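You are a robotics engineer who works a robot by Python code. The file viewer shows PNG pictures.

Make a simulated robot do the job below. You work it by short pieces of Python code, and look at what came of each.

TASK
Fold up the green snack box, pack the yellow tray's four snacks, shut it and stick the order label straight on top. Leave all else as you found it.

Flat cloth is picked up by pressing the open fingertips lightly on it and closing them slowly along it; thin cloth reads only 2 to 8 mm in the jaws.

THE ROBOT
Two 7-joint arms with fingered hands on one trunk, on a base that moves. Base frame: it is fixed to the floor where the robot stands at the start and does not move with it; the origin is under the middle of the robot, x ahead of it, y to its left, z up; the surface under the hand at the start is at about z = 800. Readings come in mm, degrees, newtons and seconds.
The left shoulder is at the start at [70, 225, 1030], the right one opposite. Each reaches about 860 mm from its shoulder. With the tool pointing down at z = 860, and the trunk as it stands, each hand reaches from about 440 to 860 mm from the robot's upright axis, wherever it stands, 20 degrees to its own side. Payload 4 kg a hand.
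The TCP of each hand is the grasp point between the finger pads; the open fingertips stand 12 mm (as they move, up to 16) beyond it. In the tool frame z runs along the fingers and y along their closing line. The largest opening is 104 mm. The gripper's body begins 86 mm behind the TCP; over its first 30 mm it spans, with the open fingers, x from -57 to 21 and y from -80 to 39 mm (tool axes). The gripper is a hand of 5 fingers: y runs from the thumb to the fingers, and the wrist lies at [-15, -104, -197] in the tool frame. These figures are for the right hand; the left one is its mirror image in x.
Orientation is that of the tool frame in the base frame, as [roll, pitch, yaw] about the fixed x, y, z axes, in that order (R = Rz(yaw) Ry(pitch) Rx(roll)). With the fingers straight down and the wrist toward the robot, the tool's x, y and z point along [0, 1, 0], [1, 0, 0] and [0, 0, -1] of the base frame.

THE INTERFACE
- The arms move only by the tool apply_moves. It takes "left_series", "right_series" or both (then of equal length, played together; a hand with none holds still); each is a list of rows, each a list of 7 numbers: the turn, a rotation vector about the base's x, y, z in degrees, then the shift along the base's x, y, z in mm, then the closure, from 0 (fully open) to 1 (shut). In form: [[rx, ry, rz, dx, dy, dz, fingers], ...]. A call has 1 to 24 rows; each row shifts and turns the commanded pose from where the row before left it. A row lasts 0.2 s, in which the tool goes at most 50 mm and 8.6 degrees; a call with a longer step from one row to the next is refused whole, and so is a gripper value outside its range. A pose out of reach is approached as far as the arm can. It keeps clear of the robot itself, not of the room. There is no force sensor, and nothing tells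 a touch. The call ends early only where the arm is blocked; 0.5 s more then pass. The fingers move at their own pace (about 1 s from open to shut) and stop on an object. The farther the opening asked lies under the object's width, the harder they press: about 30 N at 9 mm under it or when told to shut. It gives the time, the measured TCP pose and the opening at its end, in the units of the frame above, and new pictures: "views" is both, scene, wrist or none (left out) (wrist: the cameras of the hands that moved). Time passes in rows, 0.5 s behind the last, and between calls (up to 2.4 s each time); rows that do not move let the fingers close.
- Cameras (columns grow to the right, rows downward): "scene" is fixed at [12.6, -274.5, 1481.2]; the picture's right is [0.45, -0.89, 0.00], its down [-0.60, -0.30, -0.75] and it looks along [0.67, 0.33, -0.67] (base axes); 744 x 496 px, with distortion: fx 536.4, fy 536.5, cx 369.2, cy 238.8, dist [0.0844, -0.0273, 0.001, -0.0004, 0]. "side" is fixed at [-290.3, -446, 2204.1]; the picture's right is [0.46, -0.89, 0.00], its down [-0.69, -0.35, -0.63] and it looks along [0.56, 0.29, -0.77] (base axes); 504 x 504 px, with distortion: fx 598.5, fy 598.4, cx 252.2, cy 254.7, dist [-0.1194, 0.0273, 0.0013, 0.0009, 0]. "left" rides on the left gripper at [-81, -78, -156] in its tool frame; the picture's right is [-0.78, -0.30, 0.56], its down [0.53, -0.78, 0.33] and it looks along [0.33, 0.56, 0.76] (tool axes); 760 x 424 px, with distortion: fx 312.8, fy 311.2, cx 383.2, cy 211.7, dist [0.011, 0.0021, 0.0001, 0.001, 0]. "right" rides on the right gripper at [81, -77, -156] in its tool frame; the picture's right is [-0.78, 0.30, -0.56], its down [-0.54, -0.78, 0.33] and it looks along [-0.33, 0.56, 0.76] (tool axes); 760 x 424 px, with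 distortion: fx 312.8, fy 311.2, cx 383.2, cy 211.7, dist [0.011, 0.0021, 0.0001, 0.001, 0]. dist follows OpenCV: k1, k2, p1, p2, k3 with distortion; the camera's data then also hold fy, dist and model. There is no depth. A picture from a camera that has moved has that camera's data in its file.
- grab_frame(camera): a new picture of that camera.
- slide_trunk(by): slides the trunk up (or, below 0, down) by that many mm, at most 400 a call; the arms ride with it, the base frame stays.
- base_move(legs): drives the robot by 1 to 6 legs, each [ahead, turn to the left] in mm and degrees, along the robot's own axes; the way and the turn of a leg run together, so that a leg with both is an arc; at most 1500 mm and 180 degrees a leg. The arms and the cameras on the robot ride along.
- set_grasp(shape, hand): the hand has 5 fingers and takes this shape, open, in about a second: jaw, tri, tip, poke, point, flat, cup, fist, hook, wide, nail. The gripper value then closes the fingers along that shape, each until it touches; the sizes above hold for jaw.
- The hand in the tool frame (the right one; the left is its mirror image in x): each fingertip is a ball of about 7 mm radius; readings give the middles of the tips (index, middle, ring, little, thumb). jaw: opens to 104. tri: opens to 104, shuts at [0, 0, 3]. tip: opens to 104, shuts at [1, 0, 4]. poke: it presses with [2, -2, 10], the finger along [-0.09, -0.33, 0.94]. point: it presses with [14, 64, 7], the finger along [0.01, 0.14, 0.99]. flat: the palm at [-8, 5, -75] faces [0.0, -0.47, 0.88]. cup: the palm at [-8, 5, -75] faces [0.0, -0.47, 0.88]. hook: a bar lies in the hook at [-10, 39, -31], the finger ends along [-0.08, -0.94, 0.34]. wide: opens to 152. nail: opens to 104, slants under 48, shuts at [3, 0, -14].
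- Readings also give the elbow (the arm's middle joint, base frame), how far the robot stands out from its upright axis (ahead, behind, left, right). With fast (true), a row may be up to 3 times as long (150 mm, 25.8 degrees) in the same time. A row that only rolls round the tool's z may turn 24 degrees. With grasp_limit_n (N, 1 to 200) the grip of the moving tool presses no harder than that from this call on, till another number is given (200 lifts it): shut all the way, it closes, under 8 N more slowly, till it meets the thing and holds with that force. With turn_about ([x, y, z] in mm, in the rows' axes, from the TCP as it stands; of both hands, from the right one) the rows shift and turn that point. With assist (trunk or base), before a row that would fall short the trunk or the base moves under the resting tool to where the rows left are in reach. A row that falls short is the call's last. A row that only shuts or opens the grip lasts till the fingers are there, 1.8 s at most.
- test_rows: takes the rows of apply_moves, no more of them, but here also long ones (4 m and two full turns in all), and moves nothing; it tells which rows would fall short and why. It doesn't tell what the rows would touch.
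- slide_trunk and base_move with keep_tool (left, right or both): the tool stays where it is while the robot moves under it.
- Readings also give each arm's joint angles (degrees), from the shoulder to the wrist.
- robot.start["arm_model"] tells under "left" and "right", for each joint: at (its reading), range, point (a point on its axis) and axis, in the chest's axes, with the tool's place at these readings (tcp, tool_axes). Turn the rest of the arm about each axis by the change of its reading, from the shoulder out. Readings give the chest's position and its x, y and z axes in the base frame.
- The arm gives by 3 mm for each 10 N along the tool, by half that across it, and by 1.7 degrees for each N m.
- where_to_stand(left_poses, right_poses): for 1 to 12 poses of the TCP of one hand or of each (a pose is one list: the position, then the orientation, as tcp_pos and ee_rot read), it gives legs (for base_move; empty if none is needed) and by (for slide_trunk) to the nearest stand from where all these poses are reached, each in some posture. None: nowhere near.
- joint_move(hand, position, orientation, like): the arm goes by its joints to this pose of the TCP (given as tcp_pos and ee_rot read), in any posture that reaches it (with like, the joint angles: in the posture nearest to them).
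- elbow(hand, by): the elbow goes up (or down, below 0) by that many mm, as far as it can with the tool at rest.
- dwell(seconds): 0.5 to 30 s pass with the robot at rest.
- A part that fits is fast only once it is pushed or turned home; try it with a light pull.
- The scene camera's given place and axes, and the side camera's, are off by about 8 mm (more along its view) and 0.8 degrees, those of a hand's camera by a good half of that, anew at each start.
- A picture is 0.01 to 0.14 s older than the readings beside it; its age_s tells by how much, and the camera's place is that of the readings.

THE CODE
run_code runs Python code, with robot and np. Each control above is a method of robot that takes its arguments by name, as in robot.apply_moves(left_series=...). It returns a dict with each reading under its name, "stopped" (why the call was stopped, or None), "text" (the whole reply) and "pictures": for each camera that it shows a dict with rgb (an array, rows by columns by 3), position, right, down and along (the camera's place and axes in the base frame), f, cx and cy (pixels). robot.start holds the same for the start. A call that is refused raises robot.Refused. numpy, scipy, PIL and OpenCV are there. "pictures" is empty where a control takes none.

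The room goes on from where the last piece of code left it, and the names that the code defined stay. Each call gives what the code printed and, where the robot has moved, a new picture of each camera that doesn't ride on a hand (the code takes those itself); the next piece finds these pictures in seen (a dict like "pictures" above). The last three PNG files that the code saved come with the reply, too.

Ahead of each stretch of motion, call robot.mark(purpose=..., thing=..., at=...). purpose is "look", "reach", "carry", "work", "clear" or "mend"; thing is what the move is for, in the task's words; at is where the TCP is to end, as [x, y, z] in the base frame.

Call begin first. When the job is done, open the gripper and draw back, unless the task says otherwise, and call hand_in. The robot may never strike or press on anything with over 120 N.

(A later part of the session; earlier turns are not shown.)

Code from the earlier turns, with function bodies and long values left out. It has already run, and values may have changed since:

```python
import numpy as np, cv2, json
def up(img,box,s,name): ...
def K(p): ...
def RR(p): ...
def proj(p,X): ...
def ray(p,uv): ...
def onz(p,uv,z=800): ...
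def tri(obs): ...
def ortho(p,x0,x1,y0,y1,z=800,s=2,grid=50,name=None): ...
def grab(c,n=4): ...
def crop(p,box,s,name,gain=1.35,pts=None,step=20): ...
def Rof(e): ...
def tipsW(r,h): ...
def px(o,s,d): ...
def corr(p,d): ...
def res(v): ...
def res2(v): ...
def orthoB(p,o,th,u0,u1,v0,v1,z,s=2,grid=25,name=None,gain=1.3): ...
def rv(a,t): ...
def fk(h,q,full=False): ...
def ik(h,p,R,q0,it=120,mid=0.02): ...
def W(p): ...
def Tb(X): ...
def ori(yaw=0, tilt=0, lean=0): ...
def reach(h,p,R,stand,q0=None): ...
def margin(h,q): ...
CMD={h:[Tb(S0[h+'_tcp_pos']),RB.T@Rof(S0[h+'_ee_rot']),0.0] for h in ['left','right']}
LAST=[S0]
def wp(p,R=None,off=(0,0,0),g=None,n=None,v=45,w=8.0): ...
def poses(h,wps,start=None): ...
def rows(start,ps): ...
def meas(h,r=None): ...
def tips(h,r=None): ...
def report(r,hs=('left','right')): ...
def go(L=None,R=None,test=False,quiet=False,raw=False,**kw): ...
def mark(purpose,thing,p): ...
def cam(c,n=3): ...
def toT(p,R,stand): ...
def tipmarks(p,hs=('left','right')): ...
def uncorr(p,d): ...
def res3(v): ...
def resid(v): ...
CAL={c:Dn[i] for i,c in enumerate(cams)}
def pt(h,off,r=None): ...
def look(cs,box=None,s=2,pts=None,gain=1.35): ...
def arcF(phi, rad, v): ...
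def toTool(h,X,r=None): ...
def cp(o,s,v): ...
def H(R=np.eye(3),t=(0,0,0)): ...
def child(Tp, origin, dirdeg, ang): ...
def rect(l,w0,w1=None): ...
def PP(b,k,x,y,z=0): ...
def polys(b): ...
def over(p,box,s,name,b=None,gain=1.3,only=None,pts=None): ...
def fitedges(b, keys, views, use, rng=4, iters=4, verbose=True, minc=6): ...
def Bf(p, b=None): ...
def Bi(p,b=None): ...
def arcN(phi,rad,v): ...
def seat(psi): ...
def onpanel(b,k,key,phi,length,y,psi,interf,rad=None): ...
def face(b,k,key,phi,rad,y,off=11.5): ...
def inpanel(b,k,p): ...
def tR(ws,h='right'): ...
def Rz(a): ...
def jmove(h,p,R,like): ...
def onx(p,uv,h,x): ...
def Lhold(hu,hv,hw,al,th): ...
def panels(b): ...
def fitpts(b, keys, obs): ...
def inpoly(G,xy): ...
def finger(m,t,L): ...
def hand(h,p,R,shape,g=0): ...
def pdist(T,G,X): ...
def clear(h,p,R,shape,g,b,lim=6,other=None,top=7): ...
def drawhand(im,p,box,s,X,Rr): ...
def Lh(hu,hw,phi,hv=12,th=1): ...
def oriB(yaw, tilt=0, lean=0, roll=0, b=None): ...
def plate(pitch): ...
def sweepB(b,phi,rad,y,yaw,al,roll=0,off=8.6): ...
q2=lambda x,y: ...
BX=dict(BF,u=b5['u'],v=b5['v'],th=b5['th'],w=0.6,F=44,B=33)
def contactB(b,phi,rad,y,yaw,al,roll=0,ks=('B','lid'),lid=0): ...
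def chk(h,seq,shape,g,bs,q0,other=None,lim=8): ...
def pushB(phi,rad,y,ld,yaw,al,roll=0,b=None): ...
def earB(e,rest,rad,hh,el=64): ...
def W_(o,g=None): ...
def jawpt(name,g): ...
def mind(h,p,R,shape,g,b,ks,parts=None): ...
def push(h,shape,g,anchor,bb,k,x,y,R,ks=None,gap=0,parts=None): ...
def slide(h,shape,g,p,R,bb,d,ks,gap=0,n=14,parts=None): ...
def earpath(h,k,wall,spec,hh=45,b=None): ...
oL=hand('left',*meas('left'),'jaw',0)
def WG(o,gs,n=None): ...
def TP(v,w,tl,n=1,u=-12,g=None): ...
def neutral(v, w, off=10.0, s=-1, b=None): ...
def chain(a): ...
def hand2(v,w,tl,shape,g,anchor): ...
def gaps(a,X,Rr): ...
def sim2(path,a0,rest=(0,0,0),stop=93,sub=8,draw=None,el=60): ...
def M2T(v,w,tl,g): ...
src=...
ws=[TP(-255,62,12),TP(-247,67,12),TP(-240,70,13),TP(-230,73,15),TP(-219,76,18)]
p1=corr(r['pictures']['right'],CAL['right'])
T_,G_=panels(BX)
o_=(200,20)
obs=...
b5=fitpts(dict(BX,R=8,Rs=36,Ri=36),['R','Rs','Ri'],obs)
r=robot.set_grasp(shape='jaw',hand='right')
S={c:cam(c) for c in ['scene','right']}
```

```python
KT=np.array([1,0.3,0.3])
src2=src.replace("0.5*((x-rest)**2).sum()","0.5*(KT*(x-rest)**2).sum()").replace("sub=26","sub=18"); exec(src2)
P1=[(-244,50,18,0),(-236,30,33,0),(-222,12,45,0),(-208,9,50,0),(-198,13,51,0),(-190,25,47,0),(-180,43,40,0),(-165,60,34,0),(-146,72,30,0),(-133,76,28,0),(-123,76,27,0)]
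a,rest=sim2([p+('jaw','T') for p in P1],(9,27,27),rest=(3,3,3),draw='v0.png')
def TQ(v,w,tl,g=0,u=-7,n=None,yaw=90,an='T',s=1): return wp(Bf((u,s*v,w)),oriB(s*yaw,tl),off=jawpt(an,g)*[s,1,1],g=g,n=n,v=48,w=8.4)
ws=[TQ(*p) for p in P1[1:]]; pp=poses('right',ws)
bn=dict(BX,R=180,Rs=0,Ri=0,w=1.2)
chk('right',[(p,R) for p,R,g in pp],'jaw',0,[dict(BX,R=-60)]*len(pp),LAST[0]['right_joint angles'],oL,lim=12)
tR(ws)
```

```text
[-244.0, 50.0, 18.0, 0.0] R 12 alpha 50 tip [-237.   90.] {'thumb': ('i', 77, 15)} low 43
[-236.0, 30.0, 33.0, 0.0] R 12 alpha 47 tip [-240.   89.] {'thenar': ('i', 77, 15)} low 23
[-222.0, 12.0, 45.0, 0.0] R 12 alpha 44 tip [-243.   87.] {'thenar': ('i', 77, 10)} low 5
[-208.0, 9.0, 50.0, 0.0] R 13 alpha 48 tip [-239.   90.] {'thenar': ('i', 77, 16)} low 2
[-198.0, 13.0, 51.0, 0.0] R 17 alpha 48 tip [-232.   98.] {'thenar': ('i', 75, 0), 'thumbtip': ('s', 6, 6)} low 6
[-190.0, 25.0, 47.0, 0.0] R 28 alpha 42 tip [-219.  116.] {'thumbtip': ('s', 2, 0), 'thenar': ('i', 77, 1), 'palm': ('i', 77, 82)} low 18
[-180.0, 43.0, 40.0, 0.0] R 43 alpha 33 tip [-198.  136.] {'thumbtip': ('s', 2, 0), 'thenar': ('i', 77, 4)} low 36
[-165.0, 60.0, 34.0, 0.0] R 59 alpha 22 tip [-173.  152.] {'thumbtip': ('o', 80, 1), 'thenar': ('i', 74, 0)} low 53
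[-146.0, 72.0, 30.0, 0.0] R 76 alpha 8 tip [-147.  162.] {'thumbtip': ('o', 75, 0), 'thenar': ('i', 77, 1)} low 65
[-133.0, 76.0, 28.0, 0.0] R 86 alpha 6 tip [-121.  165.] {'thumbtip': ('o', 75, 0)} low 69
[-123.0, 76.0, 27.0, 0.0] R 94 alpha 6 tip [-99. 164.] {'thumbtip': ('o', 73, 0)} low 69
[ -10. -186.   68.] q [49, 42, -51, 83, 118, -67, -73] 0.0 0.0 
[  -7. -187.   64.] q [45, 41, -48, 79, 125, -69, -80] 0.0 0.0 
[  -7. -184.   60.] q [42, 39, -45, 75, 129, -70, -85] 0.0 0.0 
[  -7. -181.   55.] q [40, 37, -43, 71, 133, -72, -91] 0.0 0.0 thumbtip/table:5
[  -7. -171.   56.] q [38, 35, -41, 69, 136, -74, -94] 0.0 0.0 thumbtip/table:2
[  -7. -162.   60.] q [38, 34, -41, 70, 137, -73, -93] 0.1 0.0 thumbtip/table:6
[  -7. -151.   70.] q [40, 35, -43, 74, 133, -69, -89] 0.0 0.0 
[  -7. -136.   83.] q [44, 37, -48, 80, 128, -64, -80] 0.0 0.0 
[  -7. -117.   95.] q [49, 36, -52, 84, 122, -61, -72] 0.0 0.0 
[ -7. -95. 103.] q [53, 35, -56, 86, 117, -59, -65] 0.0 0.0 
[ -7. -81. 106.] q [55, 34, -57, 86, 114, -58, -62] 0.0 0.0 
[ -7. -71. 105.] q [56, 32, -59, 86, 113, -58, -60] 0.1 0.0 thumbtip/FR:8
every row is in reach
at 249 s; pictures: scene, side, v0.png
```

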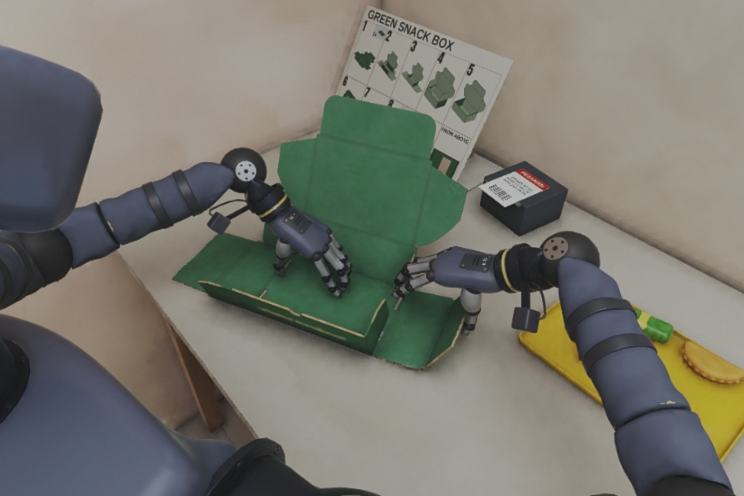

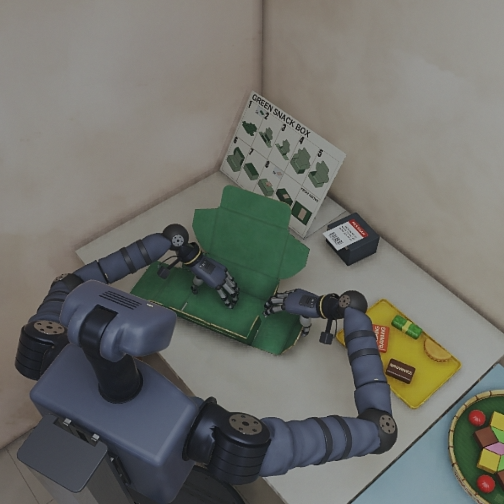

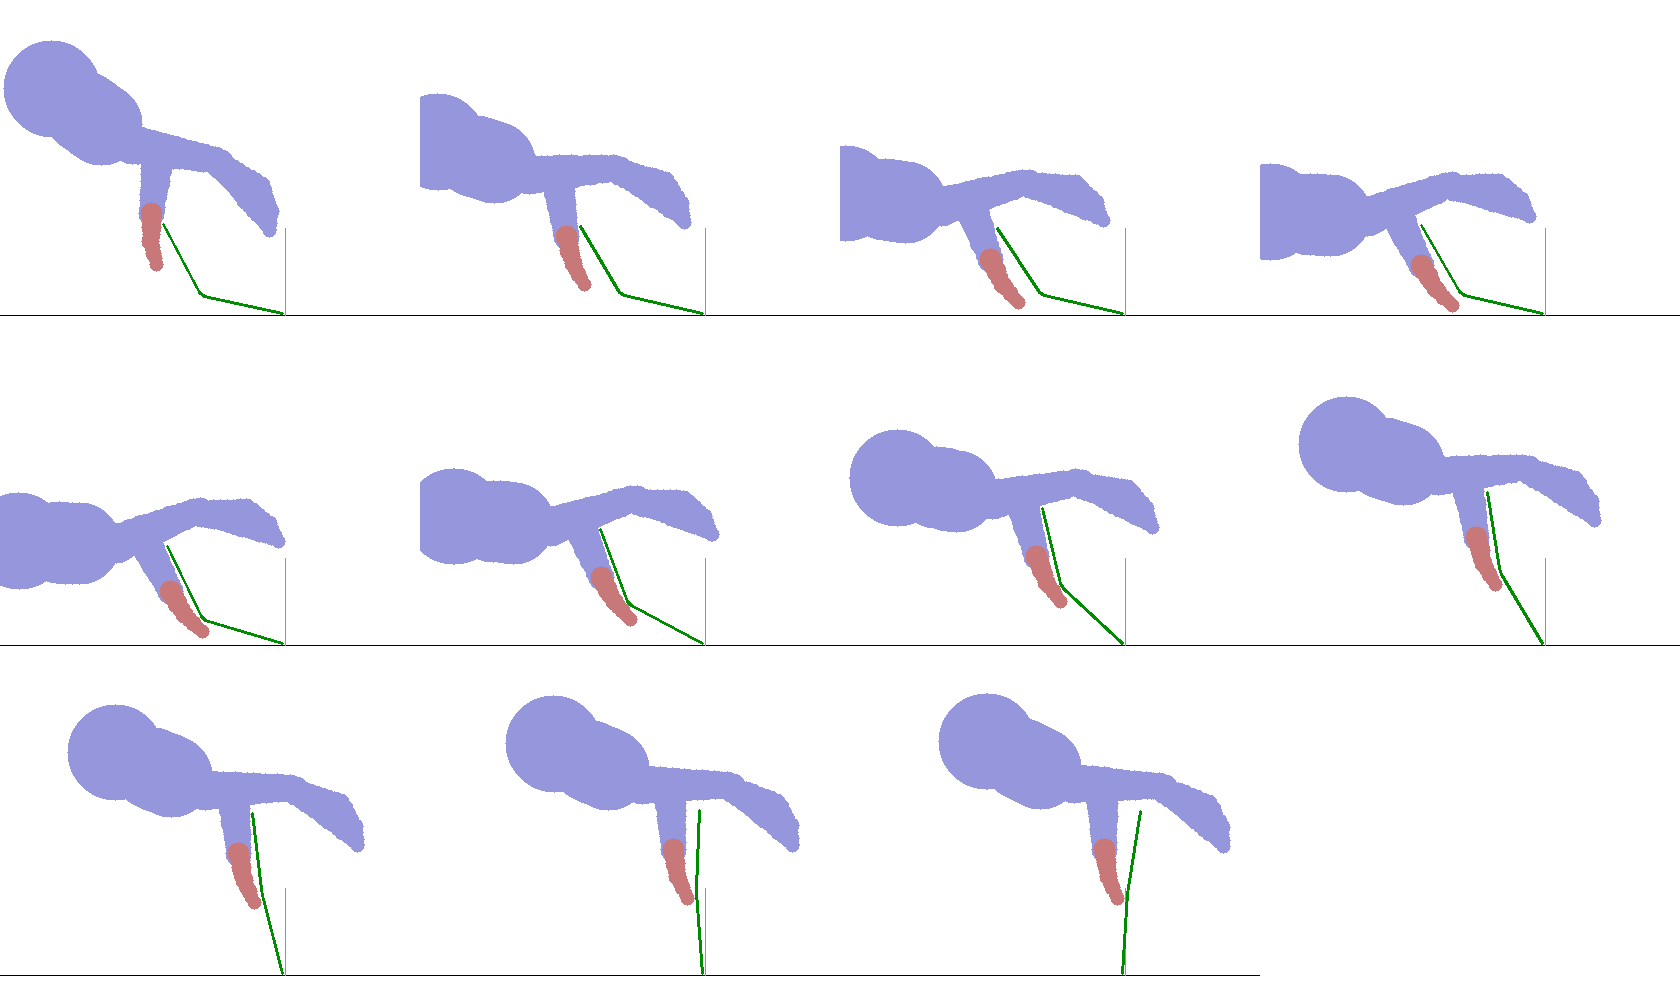

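```python
P1=[(-236,30,33),(-222,13,44),(-209,9.5,49),(-200,13,49),(-193,27,43),(-182,45,36),(-165,60,30),(-146,71,28),(-132,75,27),(-121,75,27)]
ws=[TQ(*p) for p in P1]
mark('work','right side wall of the green snack box',poses('right',ws)[-1][0])
r=go(R=ws[:6],views='wrist'); p1=corr(r['pictures']['right'],CAL['right'])
print([Bi(t).round(1) for t in tips('right')[[0,4]]])
over(p1,(0,0,760,424),2,'v1.png',dict(BX,R=43,Rs=17,Ri=17),gain=1.2,only=['R','Rs','Ri'])
```

```text
t251.7 right tcp [ 89.5 -66.8  79.7] err [ 1.9 -0.1 -1.9] rot [-0.1  0.   0.2] w 92.0 q [46, 37, -49, 81, 124, -64, -77] elb [  -9. -481.  173.] chest 1149.9
    tips [[63.0, -24.8, 110.3], [78.7, -16.0, 111.1], [109.0, -107.7, 45.7]] tool [[6.1, 57.9, 4.1], [-11.8, 59.4, 4.2], [-0.4, -56.6, 1.0]]
[array([-11.5, -86.7, 110.3]), array([  -4.8, -181.2,   45.7])]
at 252 s; pictures: scene, side, v1.png
```

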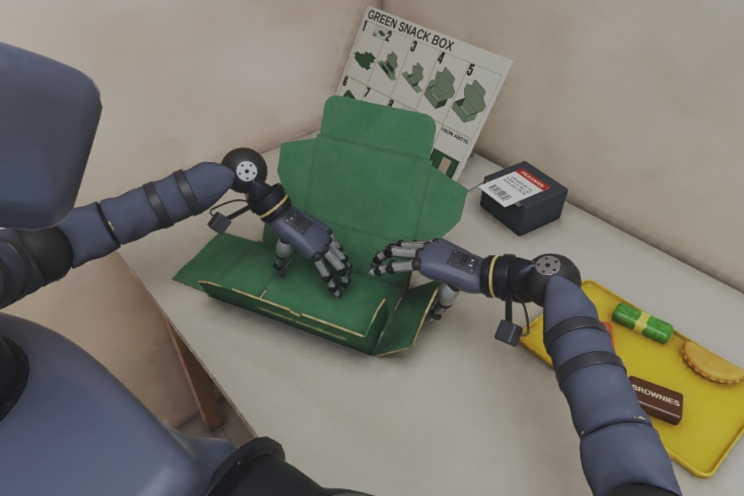

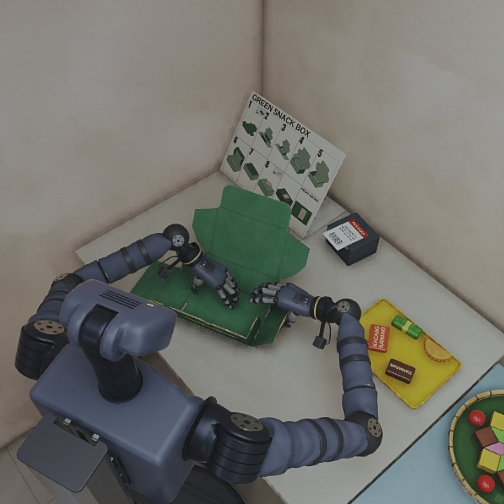

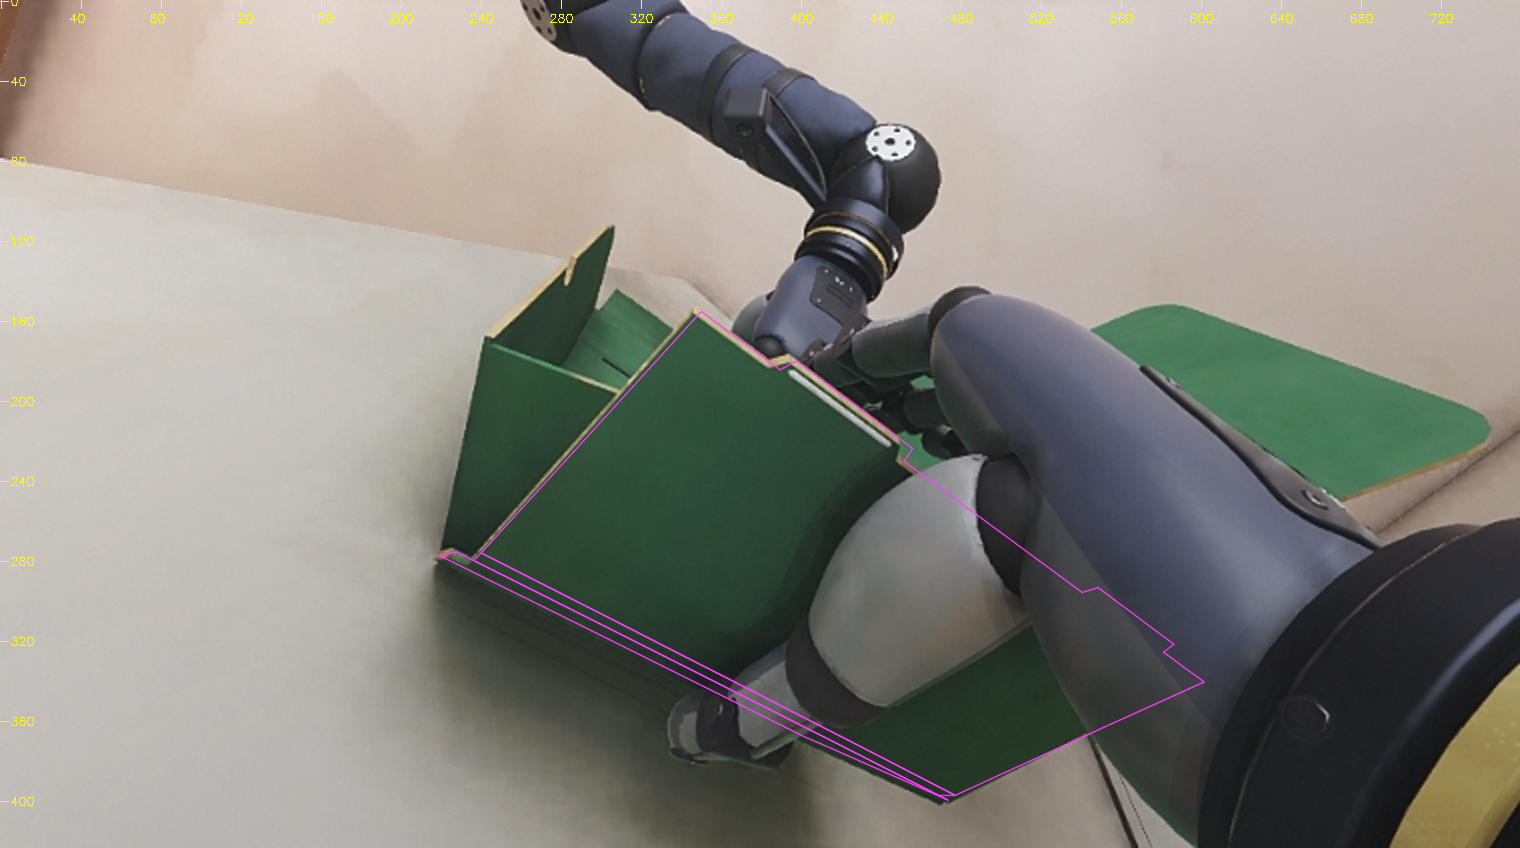

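```python
r=go(R=ws[6:])
S={c:cam(c) for c in ['scene','right','left']}
print([Bi(t).round(1) for t in tips('right')[[0,4]]])
b5=dict(BX,R=94,Rs=6,Ri=6,BR=95,FR=95)
over(S['right'],(0,0,760,424),2,'v1.png',b5,gain=1.2,only=['R','Rs','Ri'])
over(S['scene'],(300,200,480,380),6,'v0.png',b5,only=['R','Rs','Ri'])
over(S['left'],(120,0,520,200),4,'v2.png',b5,gain=1.8,only=['R','Rs','Ri','BR','FR'])
```

```text
t255.4 right tcp [ 59.7  -8.3 102.9] err [ 0.1 -1.5 -0.9] rot [0.2 0.1 0.2] w 90.8 q [55, 32, -58, 86, 112, -58, -60] elb [  17. -443.  194.] chest 1150.3
    tips [[31.5, 37.4, 125.7], [47.1, 46.2, 126.3], [79.9, -54.5, 76.2]] tool [[6.1, 57.9, 4.1], [-11.8, 59.4, 4.2], [1.4, -57.0, 0.7]]
[array([-13.8, -17. , 125.7]), array([  -8.8, -120.7,   76.2])]
at 260 s; pictures: scene, side, v1.png, v0.png, v2.png
```

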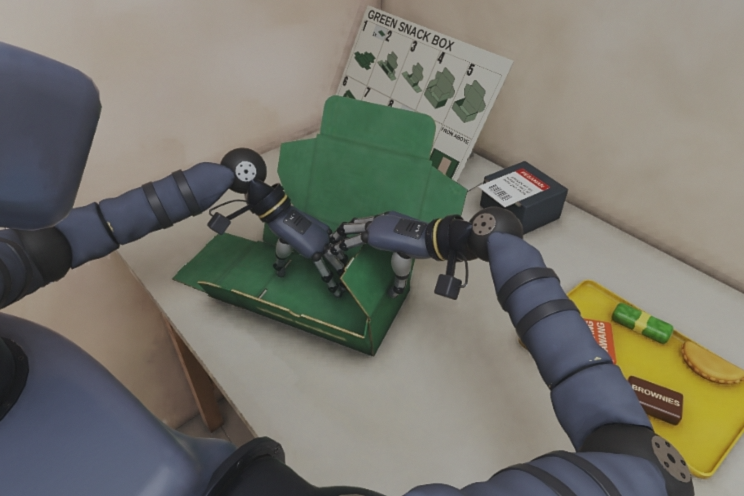

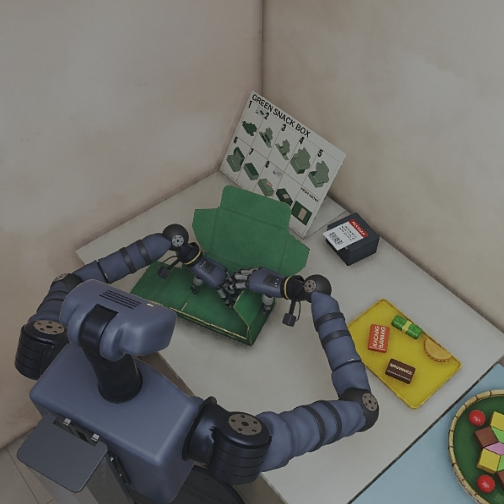

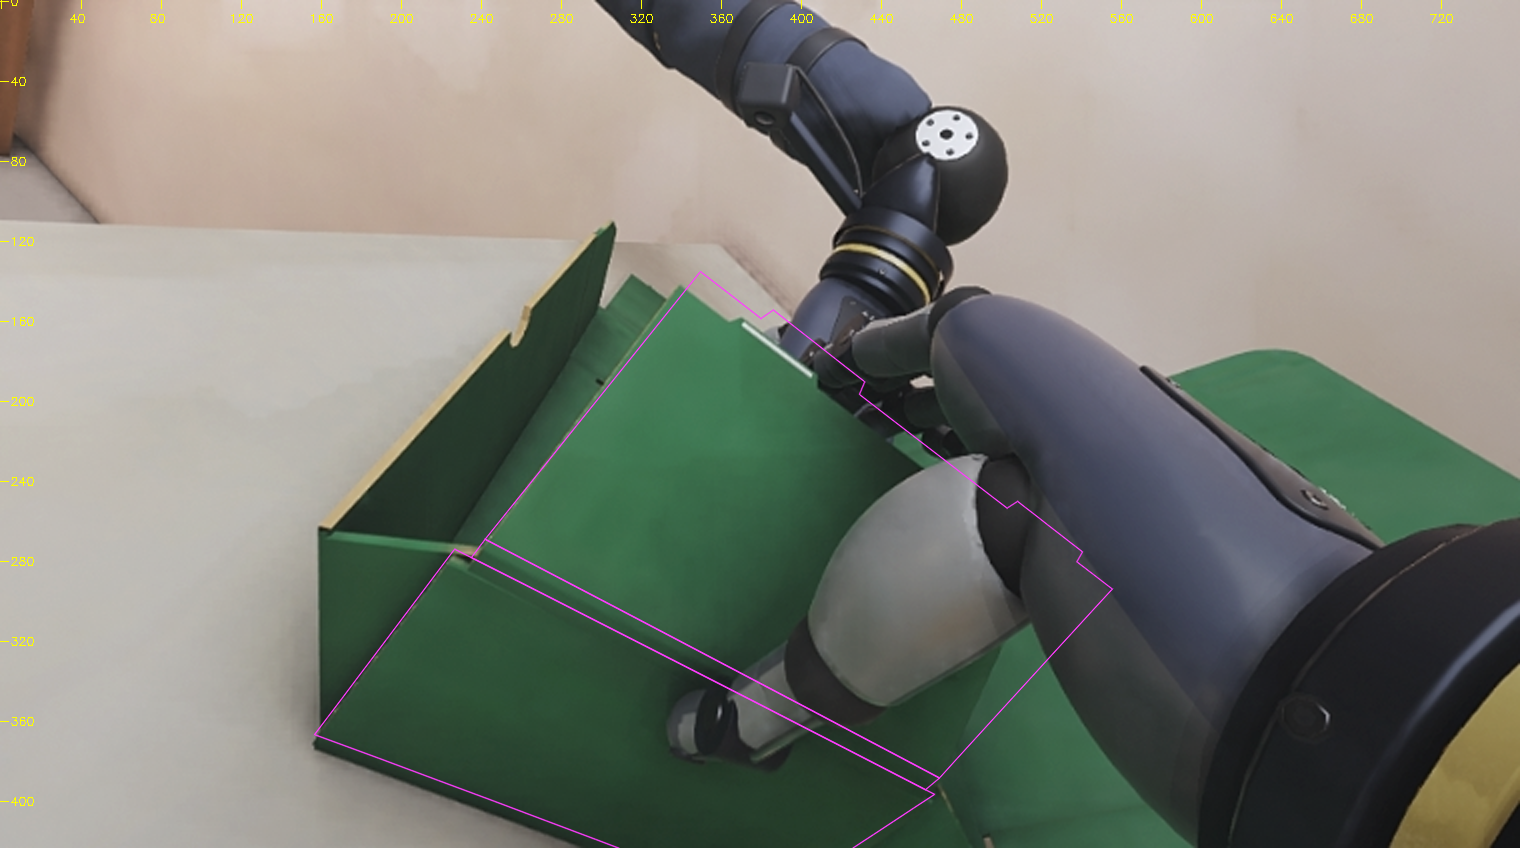

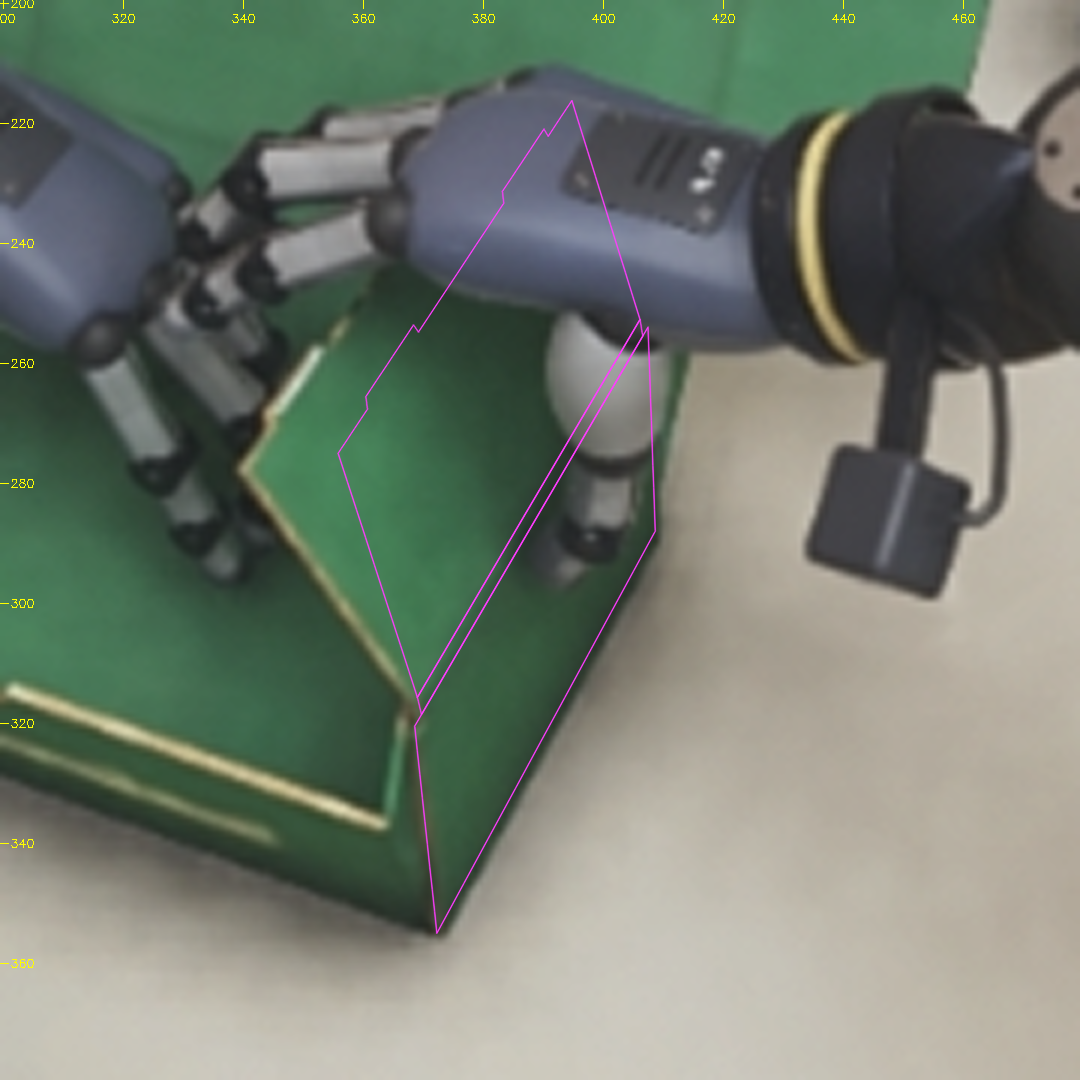

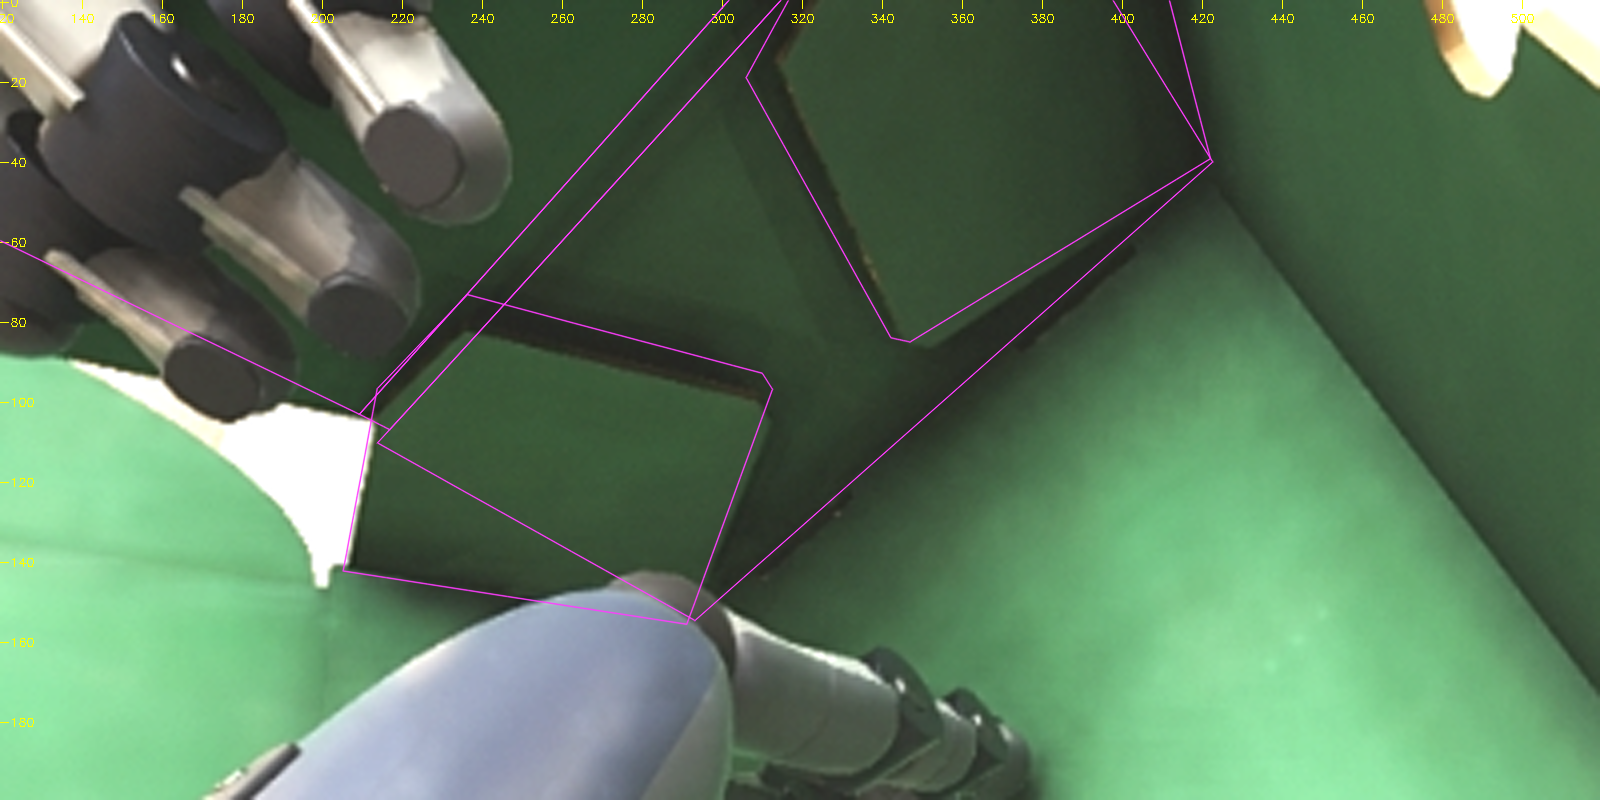

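```python
obs=[(S['scene'],'Ri',76,-71,cp((300,200),6,(243,468))),(S['right'],'Ri',76,-71,cp((0,0),2,(682,287))),(S['right'],'R',80,-78,cp((0,0),2,(452,558))),(S['scene'],'R',80,-78,cp((300,200),6,(410,722)))]
b5=fitpts(dict(BX,R=94,Rs=15,Ri=15),['R','Ri'],obs); print(Bi(PP(b5,'Ri',76,0)).round(1))
P3=[(-121,75,27,0),(-123,76,38,0),(-124,77,50,0),(-125,77,60,0),(-125,76,66,0.1),(-125,74,67,0.33),(-125,71,62,0.55),(-125,68,50,0.55),(-125,65,38,0.55),(-125,62,26,0.55),(-125,58,14,0.55),(-125,53,4,0.55),(-125,48,-4,0.55),(-125,48,-5,0.7),(-125,48,-4,0.82),(-125,48,-2,0.9)]
a,rest=sim2([p+('jaw','T') for p in P3],(94,15,15),rest=(40,15,15),draw='v0.png',stop=100,sub=14)
ws=[TQ(*p) for p in P3[1:]]; pp=poses('right',ws)
chk('right',[(p,R) for p,R,g in pp],'jaw',[g for _,_,g in pp],[dict(BX,R=-60)]*len(pp),LAST[0]['right_joint angles'],oL,lim=8)
tR(ws)
```

```text
{'R': 92.2, 'Ri': 22.0} 2.9
[ -0.  -64.7 146.6]
[-121.0, 75.0, 27.0, 0.0] R 95 alpha 30 tip [-64. 150.] {'thumbtip': ('o', 72, 0)} low 68
[-123.0, 76.0, 38.0, 0.0] R 94 alpha 30 tip [-68. 152.] {'thumbtip': ('o', 73, 0)} low 69
[-124.0, 77.0, 50.0, 0.0] R 93 alpha 30 tip [-70. 152.] {'thumbtip': ('o', 75, 0)} low 70
[-125.0, 77.0, 60.0, 0.0] R 92 alpha 30 tip [-72. 153.] {'thumbtip': ('o', 75, 0)} low 70
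[-125.0, 76.0, 66.0, 0.1] R 92 alpha 30 tip [-72. 153.] {'thumbtip': ('o', 74, 0)} low 64
[-125.0, 74.0, 67.0, 0.33] R 92 alpha 30 tip [-72. 153.] {'thumbtip': ('o', 72, 0)} low 47
[-125.0, 71.0, 62.0, 0.55] R 92 alpha 37 tip [-64. 148.] {'thumbtip': ('o', 68, 0), 'middletip': ('i', 40, 0), 'indextip': ('i', 40, 0)} low 52
[-125.0, 68.0, 50.0, 0.55] R 92 alpha 57 tip [-45. 127.] {'thumbtip': ('o', 65, 0), 'middletip': ('i', 37, 0), 'indextip': ('i', 37, 0)} low 61
[-125.0, 65.0, 38.0, 0.55] R 92 alpha 78 tip [-34.  99.] {'thumbtip': ('o', 62, 0), 'middletip': ('i', 36, 0), 'indextip': ('i', 36, 0)} low 58
[-125.0, 62.0, 26.0, 0.55] R 92 alpha 98 tip [-34.  72.] {'thumbtip': ('o', 59, 0), 'middletip': ('i', 39, 0), 'indextip': ('i', 39, 0)} low 54
[-125.0, 58.0, 14.0, 0.55] R 93 alpha 116 tip [-41.  48.] {'thumbtip': ('o', 55, 0), 'middletip': ('i', 44, 0), 'indextip': ('i', 44, 0)} low 50
[-125.0, 53.0, 4.0, 0.55] R 93 alpha 130 tip [-51.  32.] {'thumbtip': ('o', 50, 0), 'middletip': ('i', 51, 0), 'indextip': ('i', 51, 0)} low 45
[-125.0, 48.0, -4.0, 0.55] R 93 alpha 139 tip [-60.  23.] {'thumbtip': ('o', 45, 0), 'middletip': ('i', 59, 0), 'indextip': ('i', 59, 0)} low 35
[-125.0, 48.0, -5.0, 0.7] R 93 alpha 153 tip [-76.  12.] {'thumbtip': ('o', 45, 0), 'middletip': ('i', 48, 0), 'indextip': ('i', 47, 0)} low 35
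[-125.0, 48.0, -4.0, 0.82] R 93 alpha 167 tip [-94.   5.] {'thumbtip': ('o', 45, 0), 'middletip': ('i', 38, 0), 'indextip': ('i', 38, 0)} low 37
[-125.0, 48.0, -2.0, 0.9] R 93 alpha 179 tip [-111.    3.] {'thumbtip': ('o', 45, 0), 'middletip': ('i', 33, 0), 'indextip': ('i', 33, 0), 'ringtip': ('i', 29, 0)} low 39
[ -7. -73. 109.] q [52, 32, -55, 86, 117, -58, -65] 0.0 0.0 thumbtip/FR:7
[ -7. -77. 114.] q [49, 32, -51, 85, 121, -58, -70] 0.0 0.0 thumbtip/FR:8
[ -7. -82. 119.] q [46, 32, -48, 83, 126, -59, -75] 0.0 0.0 
[ -7. -87. 124.] q [43, 31, -44, 81, 131, -61, -80] 0.0 0.0 
[ -7. -92. 127.] q [40, 30, -41, 79, 135, -63, -84] 0.0 0.0 
[ -7. -97. 130.] q [38, 29, -39, 77, 139, -66, -88] 0.0 0.0 
[  -7. -105.  127.] q [36, 27, -36, 73, 143, -70, -92] 0.0 0.0 
[  -7. -111.  114.] q [35, 26, -35, 71, 143, -72, -95] 0.0 0.0 
[  -7. -113.  100.] q [36, 28, -37, 71, 140, -71, -93] 0.0 0.0 thumbtip/FR:8
[  -7. -110.   97.] q [38, 30, -40, 75, 136, -67, -90] 0.0 0.0 thumbtip/FR:8
[  -7. -107.   94.] q [40, 31, -43, 77, 132, -65, -85] 0.0 0.0 thumbtip/FR:7
[  -7. -104.   90.] q [43, 33, -46, 80, 128, -62, -81] 0.0 0.0 thumbtip/FR:7
[  -7. -102.   86.] q [46, 34, -50, 82, 123, -61, -75] 0.0 0.0 thumbtip/FR:7
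[  -7. -100.   82.] q [50, 34, -54, 84, 118, -60, -70] 0.0 0.0 thumbtip/FR:6
[ -7. -98.  78.] q [53, 34, -57, 85, 113, -59, -64] 0.0 0.0 thumbtip/FR:6
[ -7. -97.  73.] q [57, 34, -61, 86, 108, -60, -59] 0.0 0.0 thumbtip/FR:6
[ -7. -95.  68.] q [60, 33, -65, 86, 103, -61, -54] 0.0 0.0 thumbtip/FR:5
[ -7. -95.  63.] q [63, 32, -68, 86, 100, -62, -49] 0.0 0.0 thumbtip/FR:5
[ -7. -94.  58.] q [65, 30, -70, 86, 96, -64, -46] 0.0 0.0 thumbtip/FR:4
[ -7. -94.  48.] q [68, 27, -75, 85, 91, -67, -40] 0.0 0.0 thumbtip/FR:4 middle/OTHER:6 ring/OTHER:7 ringtip/OTHER:7
[  -7. -101.   49.] q [69, 28, -75, 86, 91, -68, -40] 0.0 0.0 thumbtip/FR:4
[  -7. -108.   50.] q [68, 29, -74, 86, 92, -67, -42] 0.1 0.0 thumbtip/FR:4
[  -7. -112.   50.] q [67, 30, -73, 86, 93, -67, -43] 0.0 0.0 thumbtip/FR:4 indextip/FR:7
every row is in reach
at 262 s; pictures: scene, side, v0.png
```

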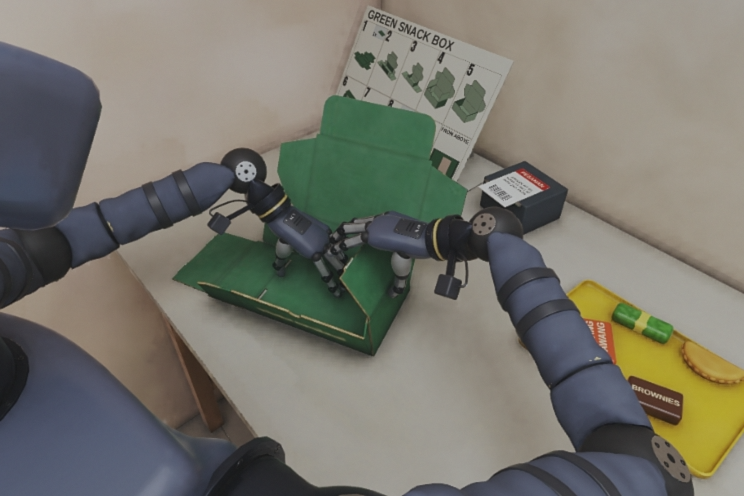

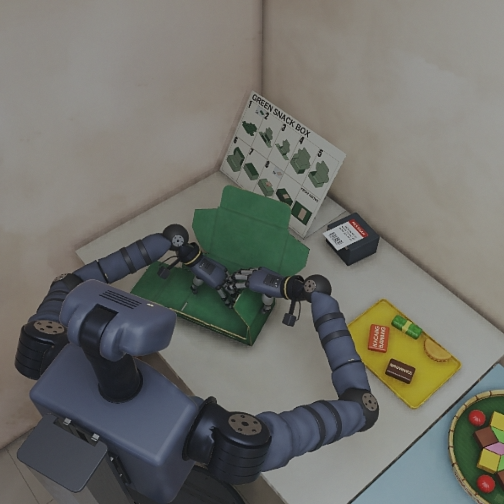

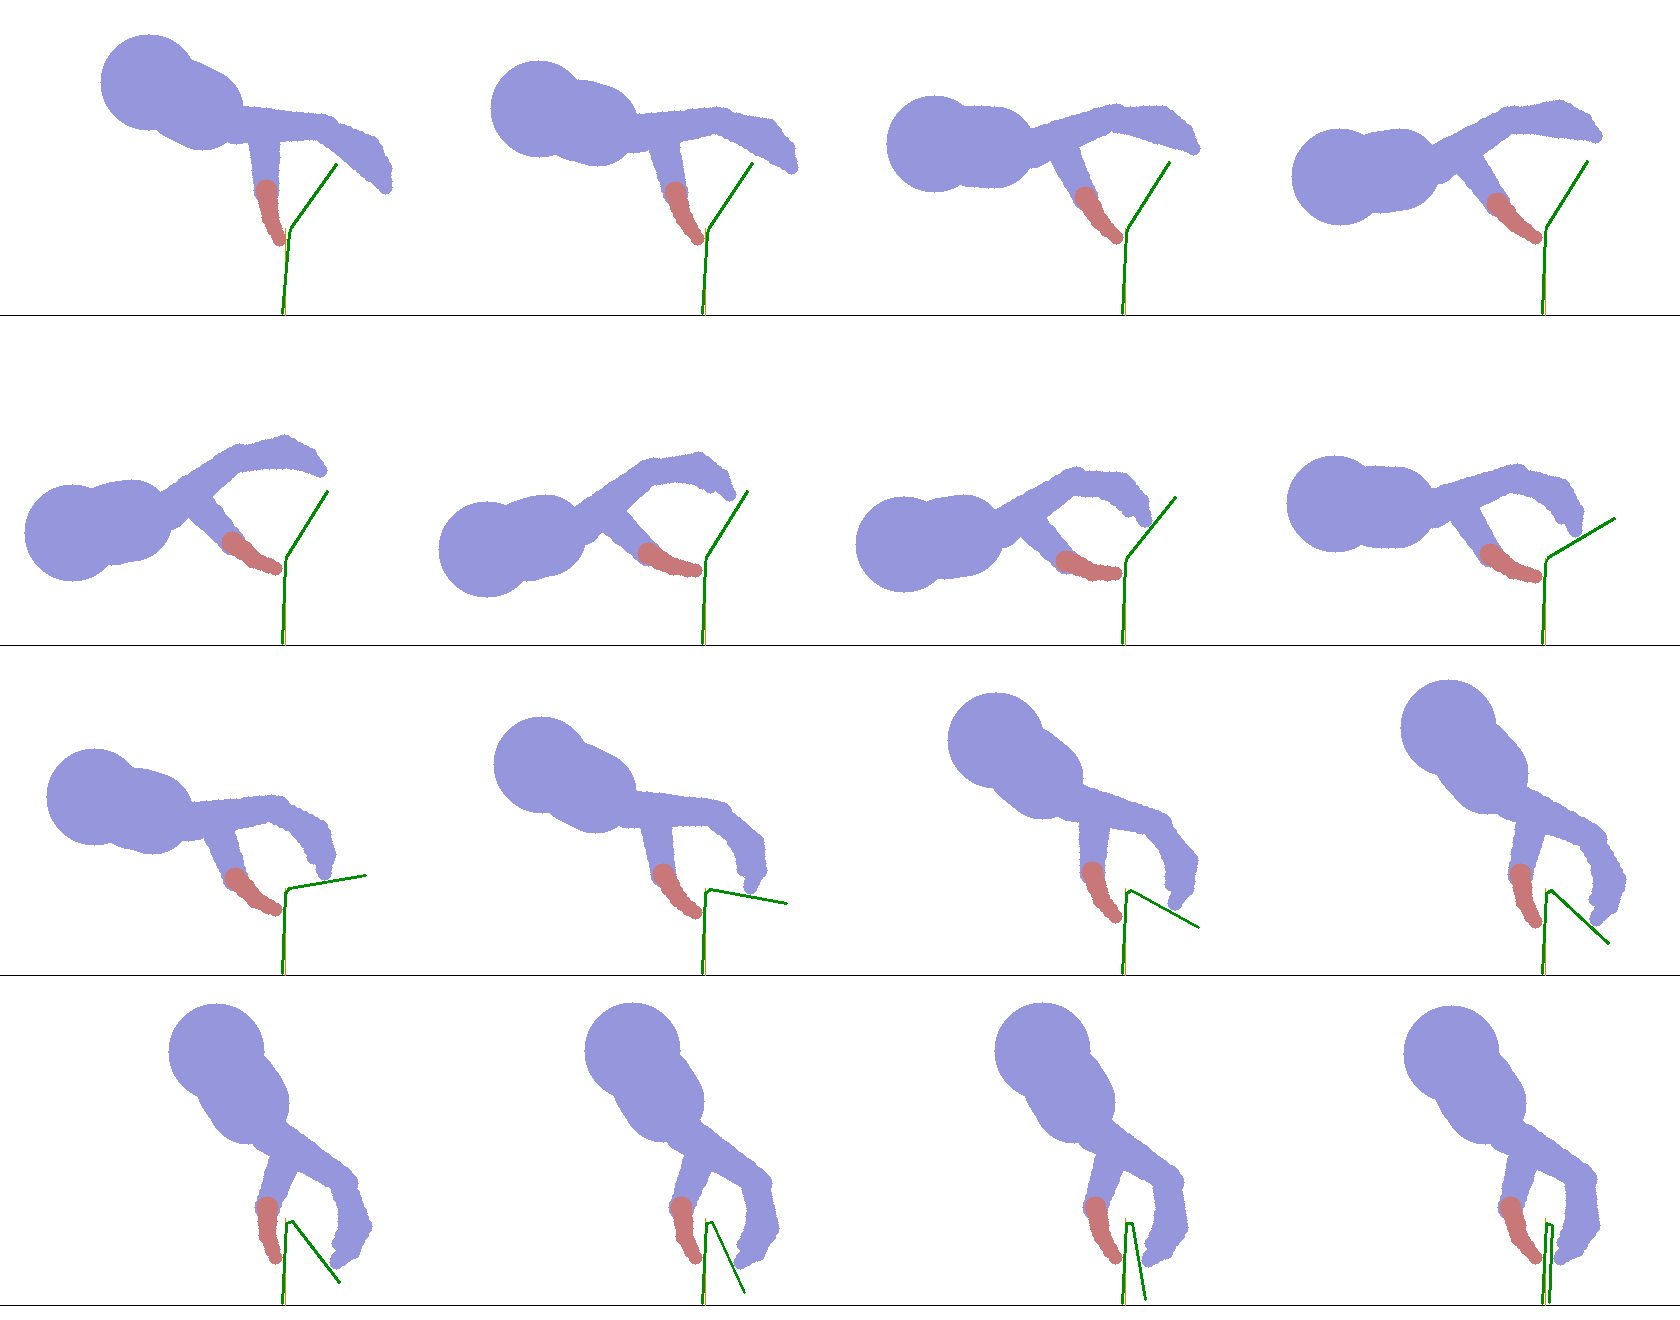

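```python
Pa=[(-123,76,35,0),(-124,77,43,0),(-125,77,51,0),(-125,77,58,0),(-125,76,62,0.1),(-125,75,63,0.26),(-125,73,62,0.41),(-125,71,59,0.55)]
ws=[TQ(*p) for p in Pa]
mark('work','right inner wall of the green snack box',poses('right',ws)[-1][0])
r=go(R=ws,grasp_limit_n=12)
S={c:cam(c) for c in ['scene','right','left']}
print([Bi(t).round(1) for t in tips('right')])
b5=dict(BX,R=92,Rs=21,Ri=21,BR=95,FR=92)
over(S['right'],(0,0,760,424),2,'v1.png',b5,gain=1.2,only=['R','Rs','Ri'])
over(S['scene'],(300,200,480,380),6,'v0.png',b5,only=['R','Rs','Ri'])
over(S['left'],(120,0,520,200),4,'v2.png',None,gain=1.8)
```

```text
t265.4 right tcp [ 77.9 -44.7 100.8] err [0.5 0.4 1.8] rot [ 0.2 -0.1  0.2] w 53.8 q [37, 28, -38, 73, 138, -70, -91] elb [ -39. -453.  119.] chest 1150.1
    tips [[65.0, -31.4, 122.5], [79.2, -21.7, 128.3], [83.9, -57.8, 67.7]] tool [[6.0, 27.7, 3.9], [-11.0, 34.0, 3.3], [0.3, -35.8, 4.6]]
[array([-12.5, -93.4, 122.5]), array([  4.5, -90.7, 128.3]), array([ 20. , -95. , 127.5]), array([  34.9, -104.4,  134.9]), array([  -6.5, -125.4,   67.7])]
at 270 s; pictures: scene, side, v1.png, v0.png, v2.png
```

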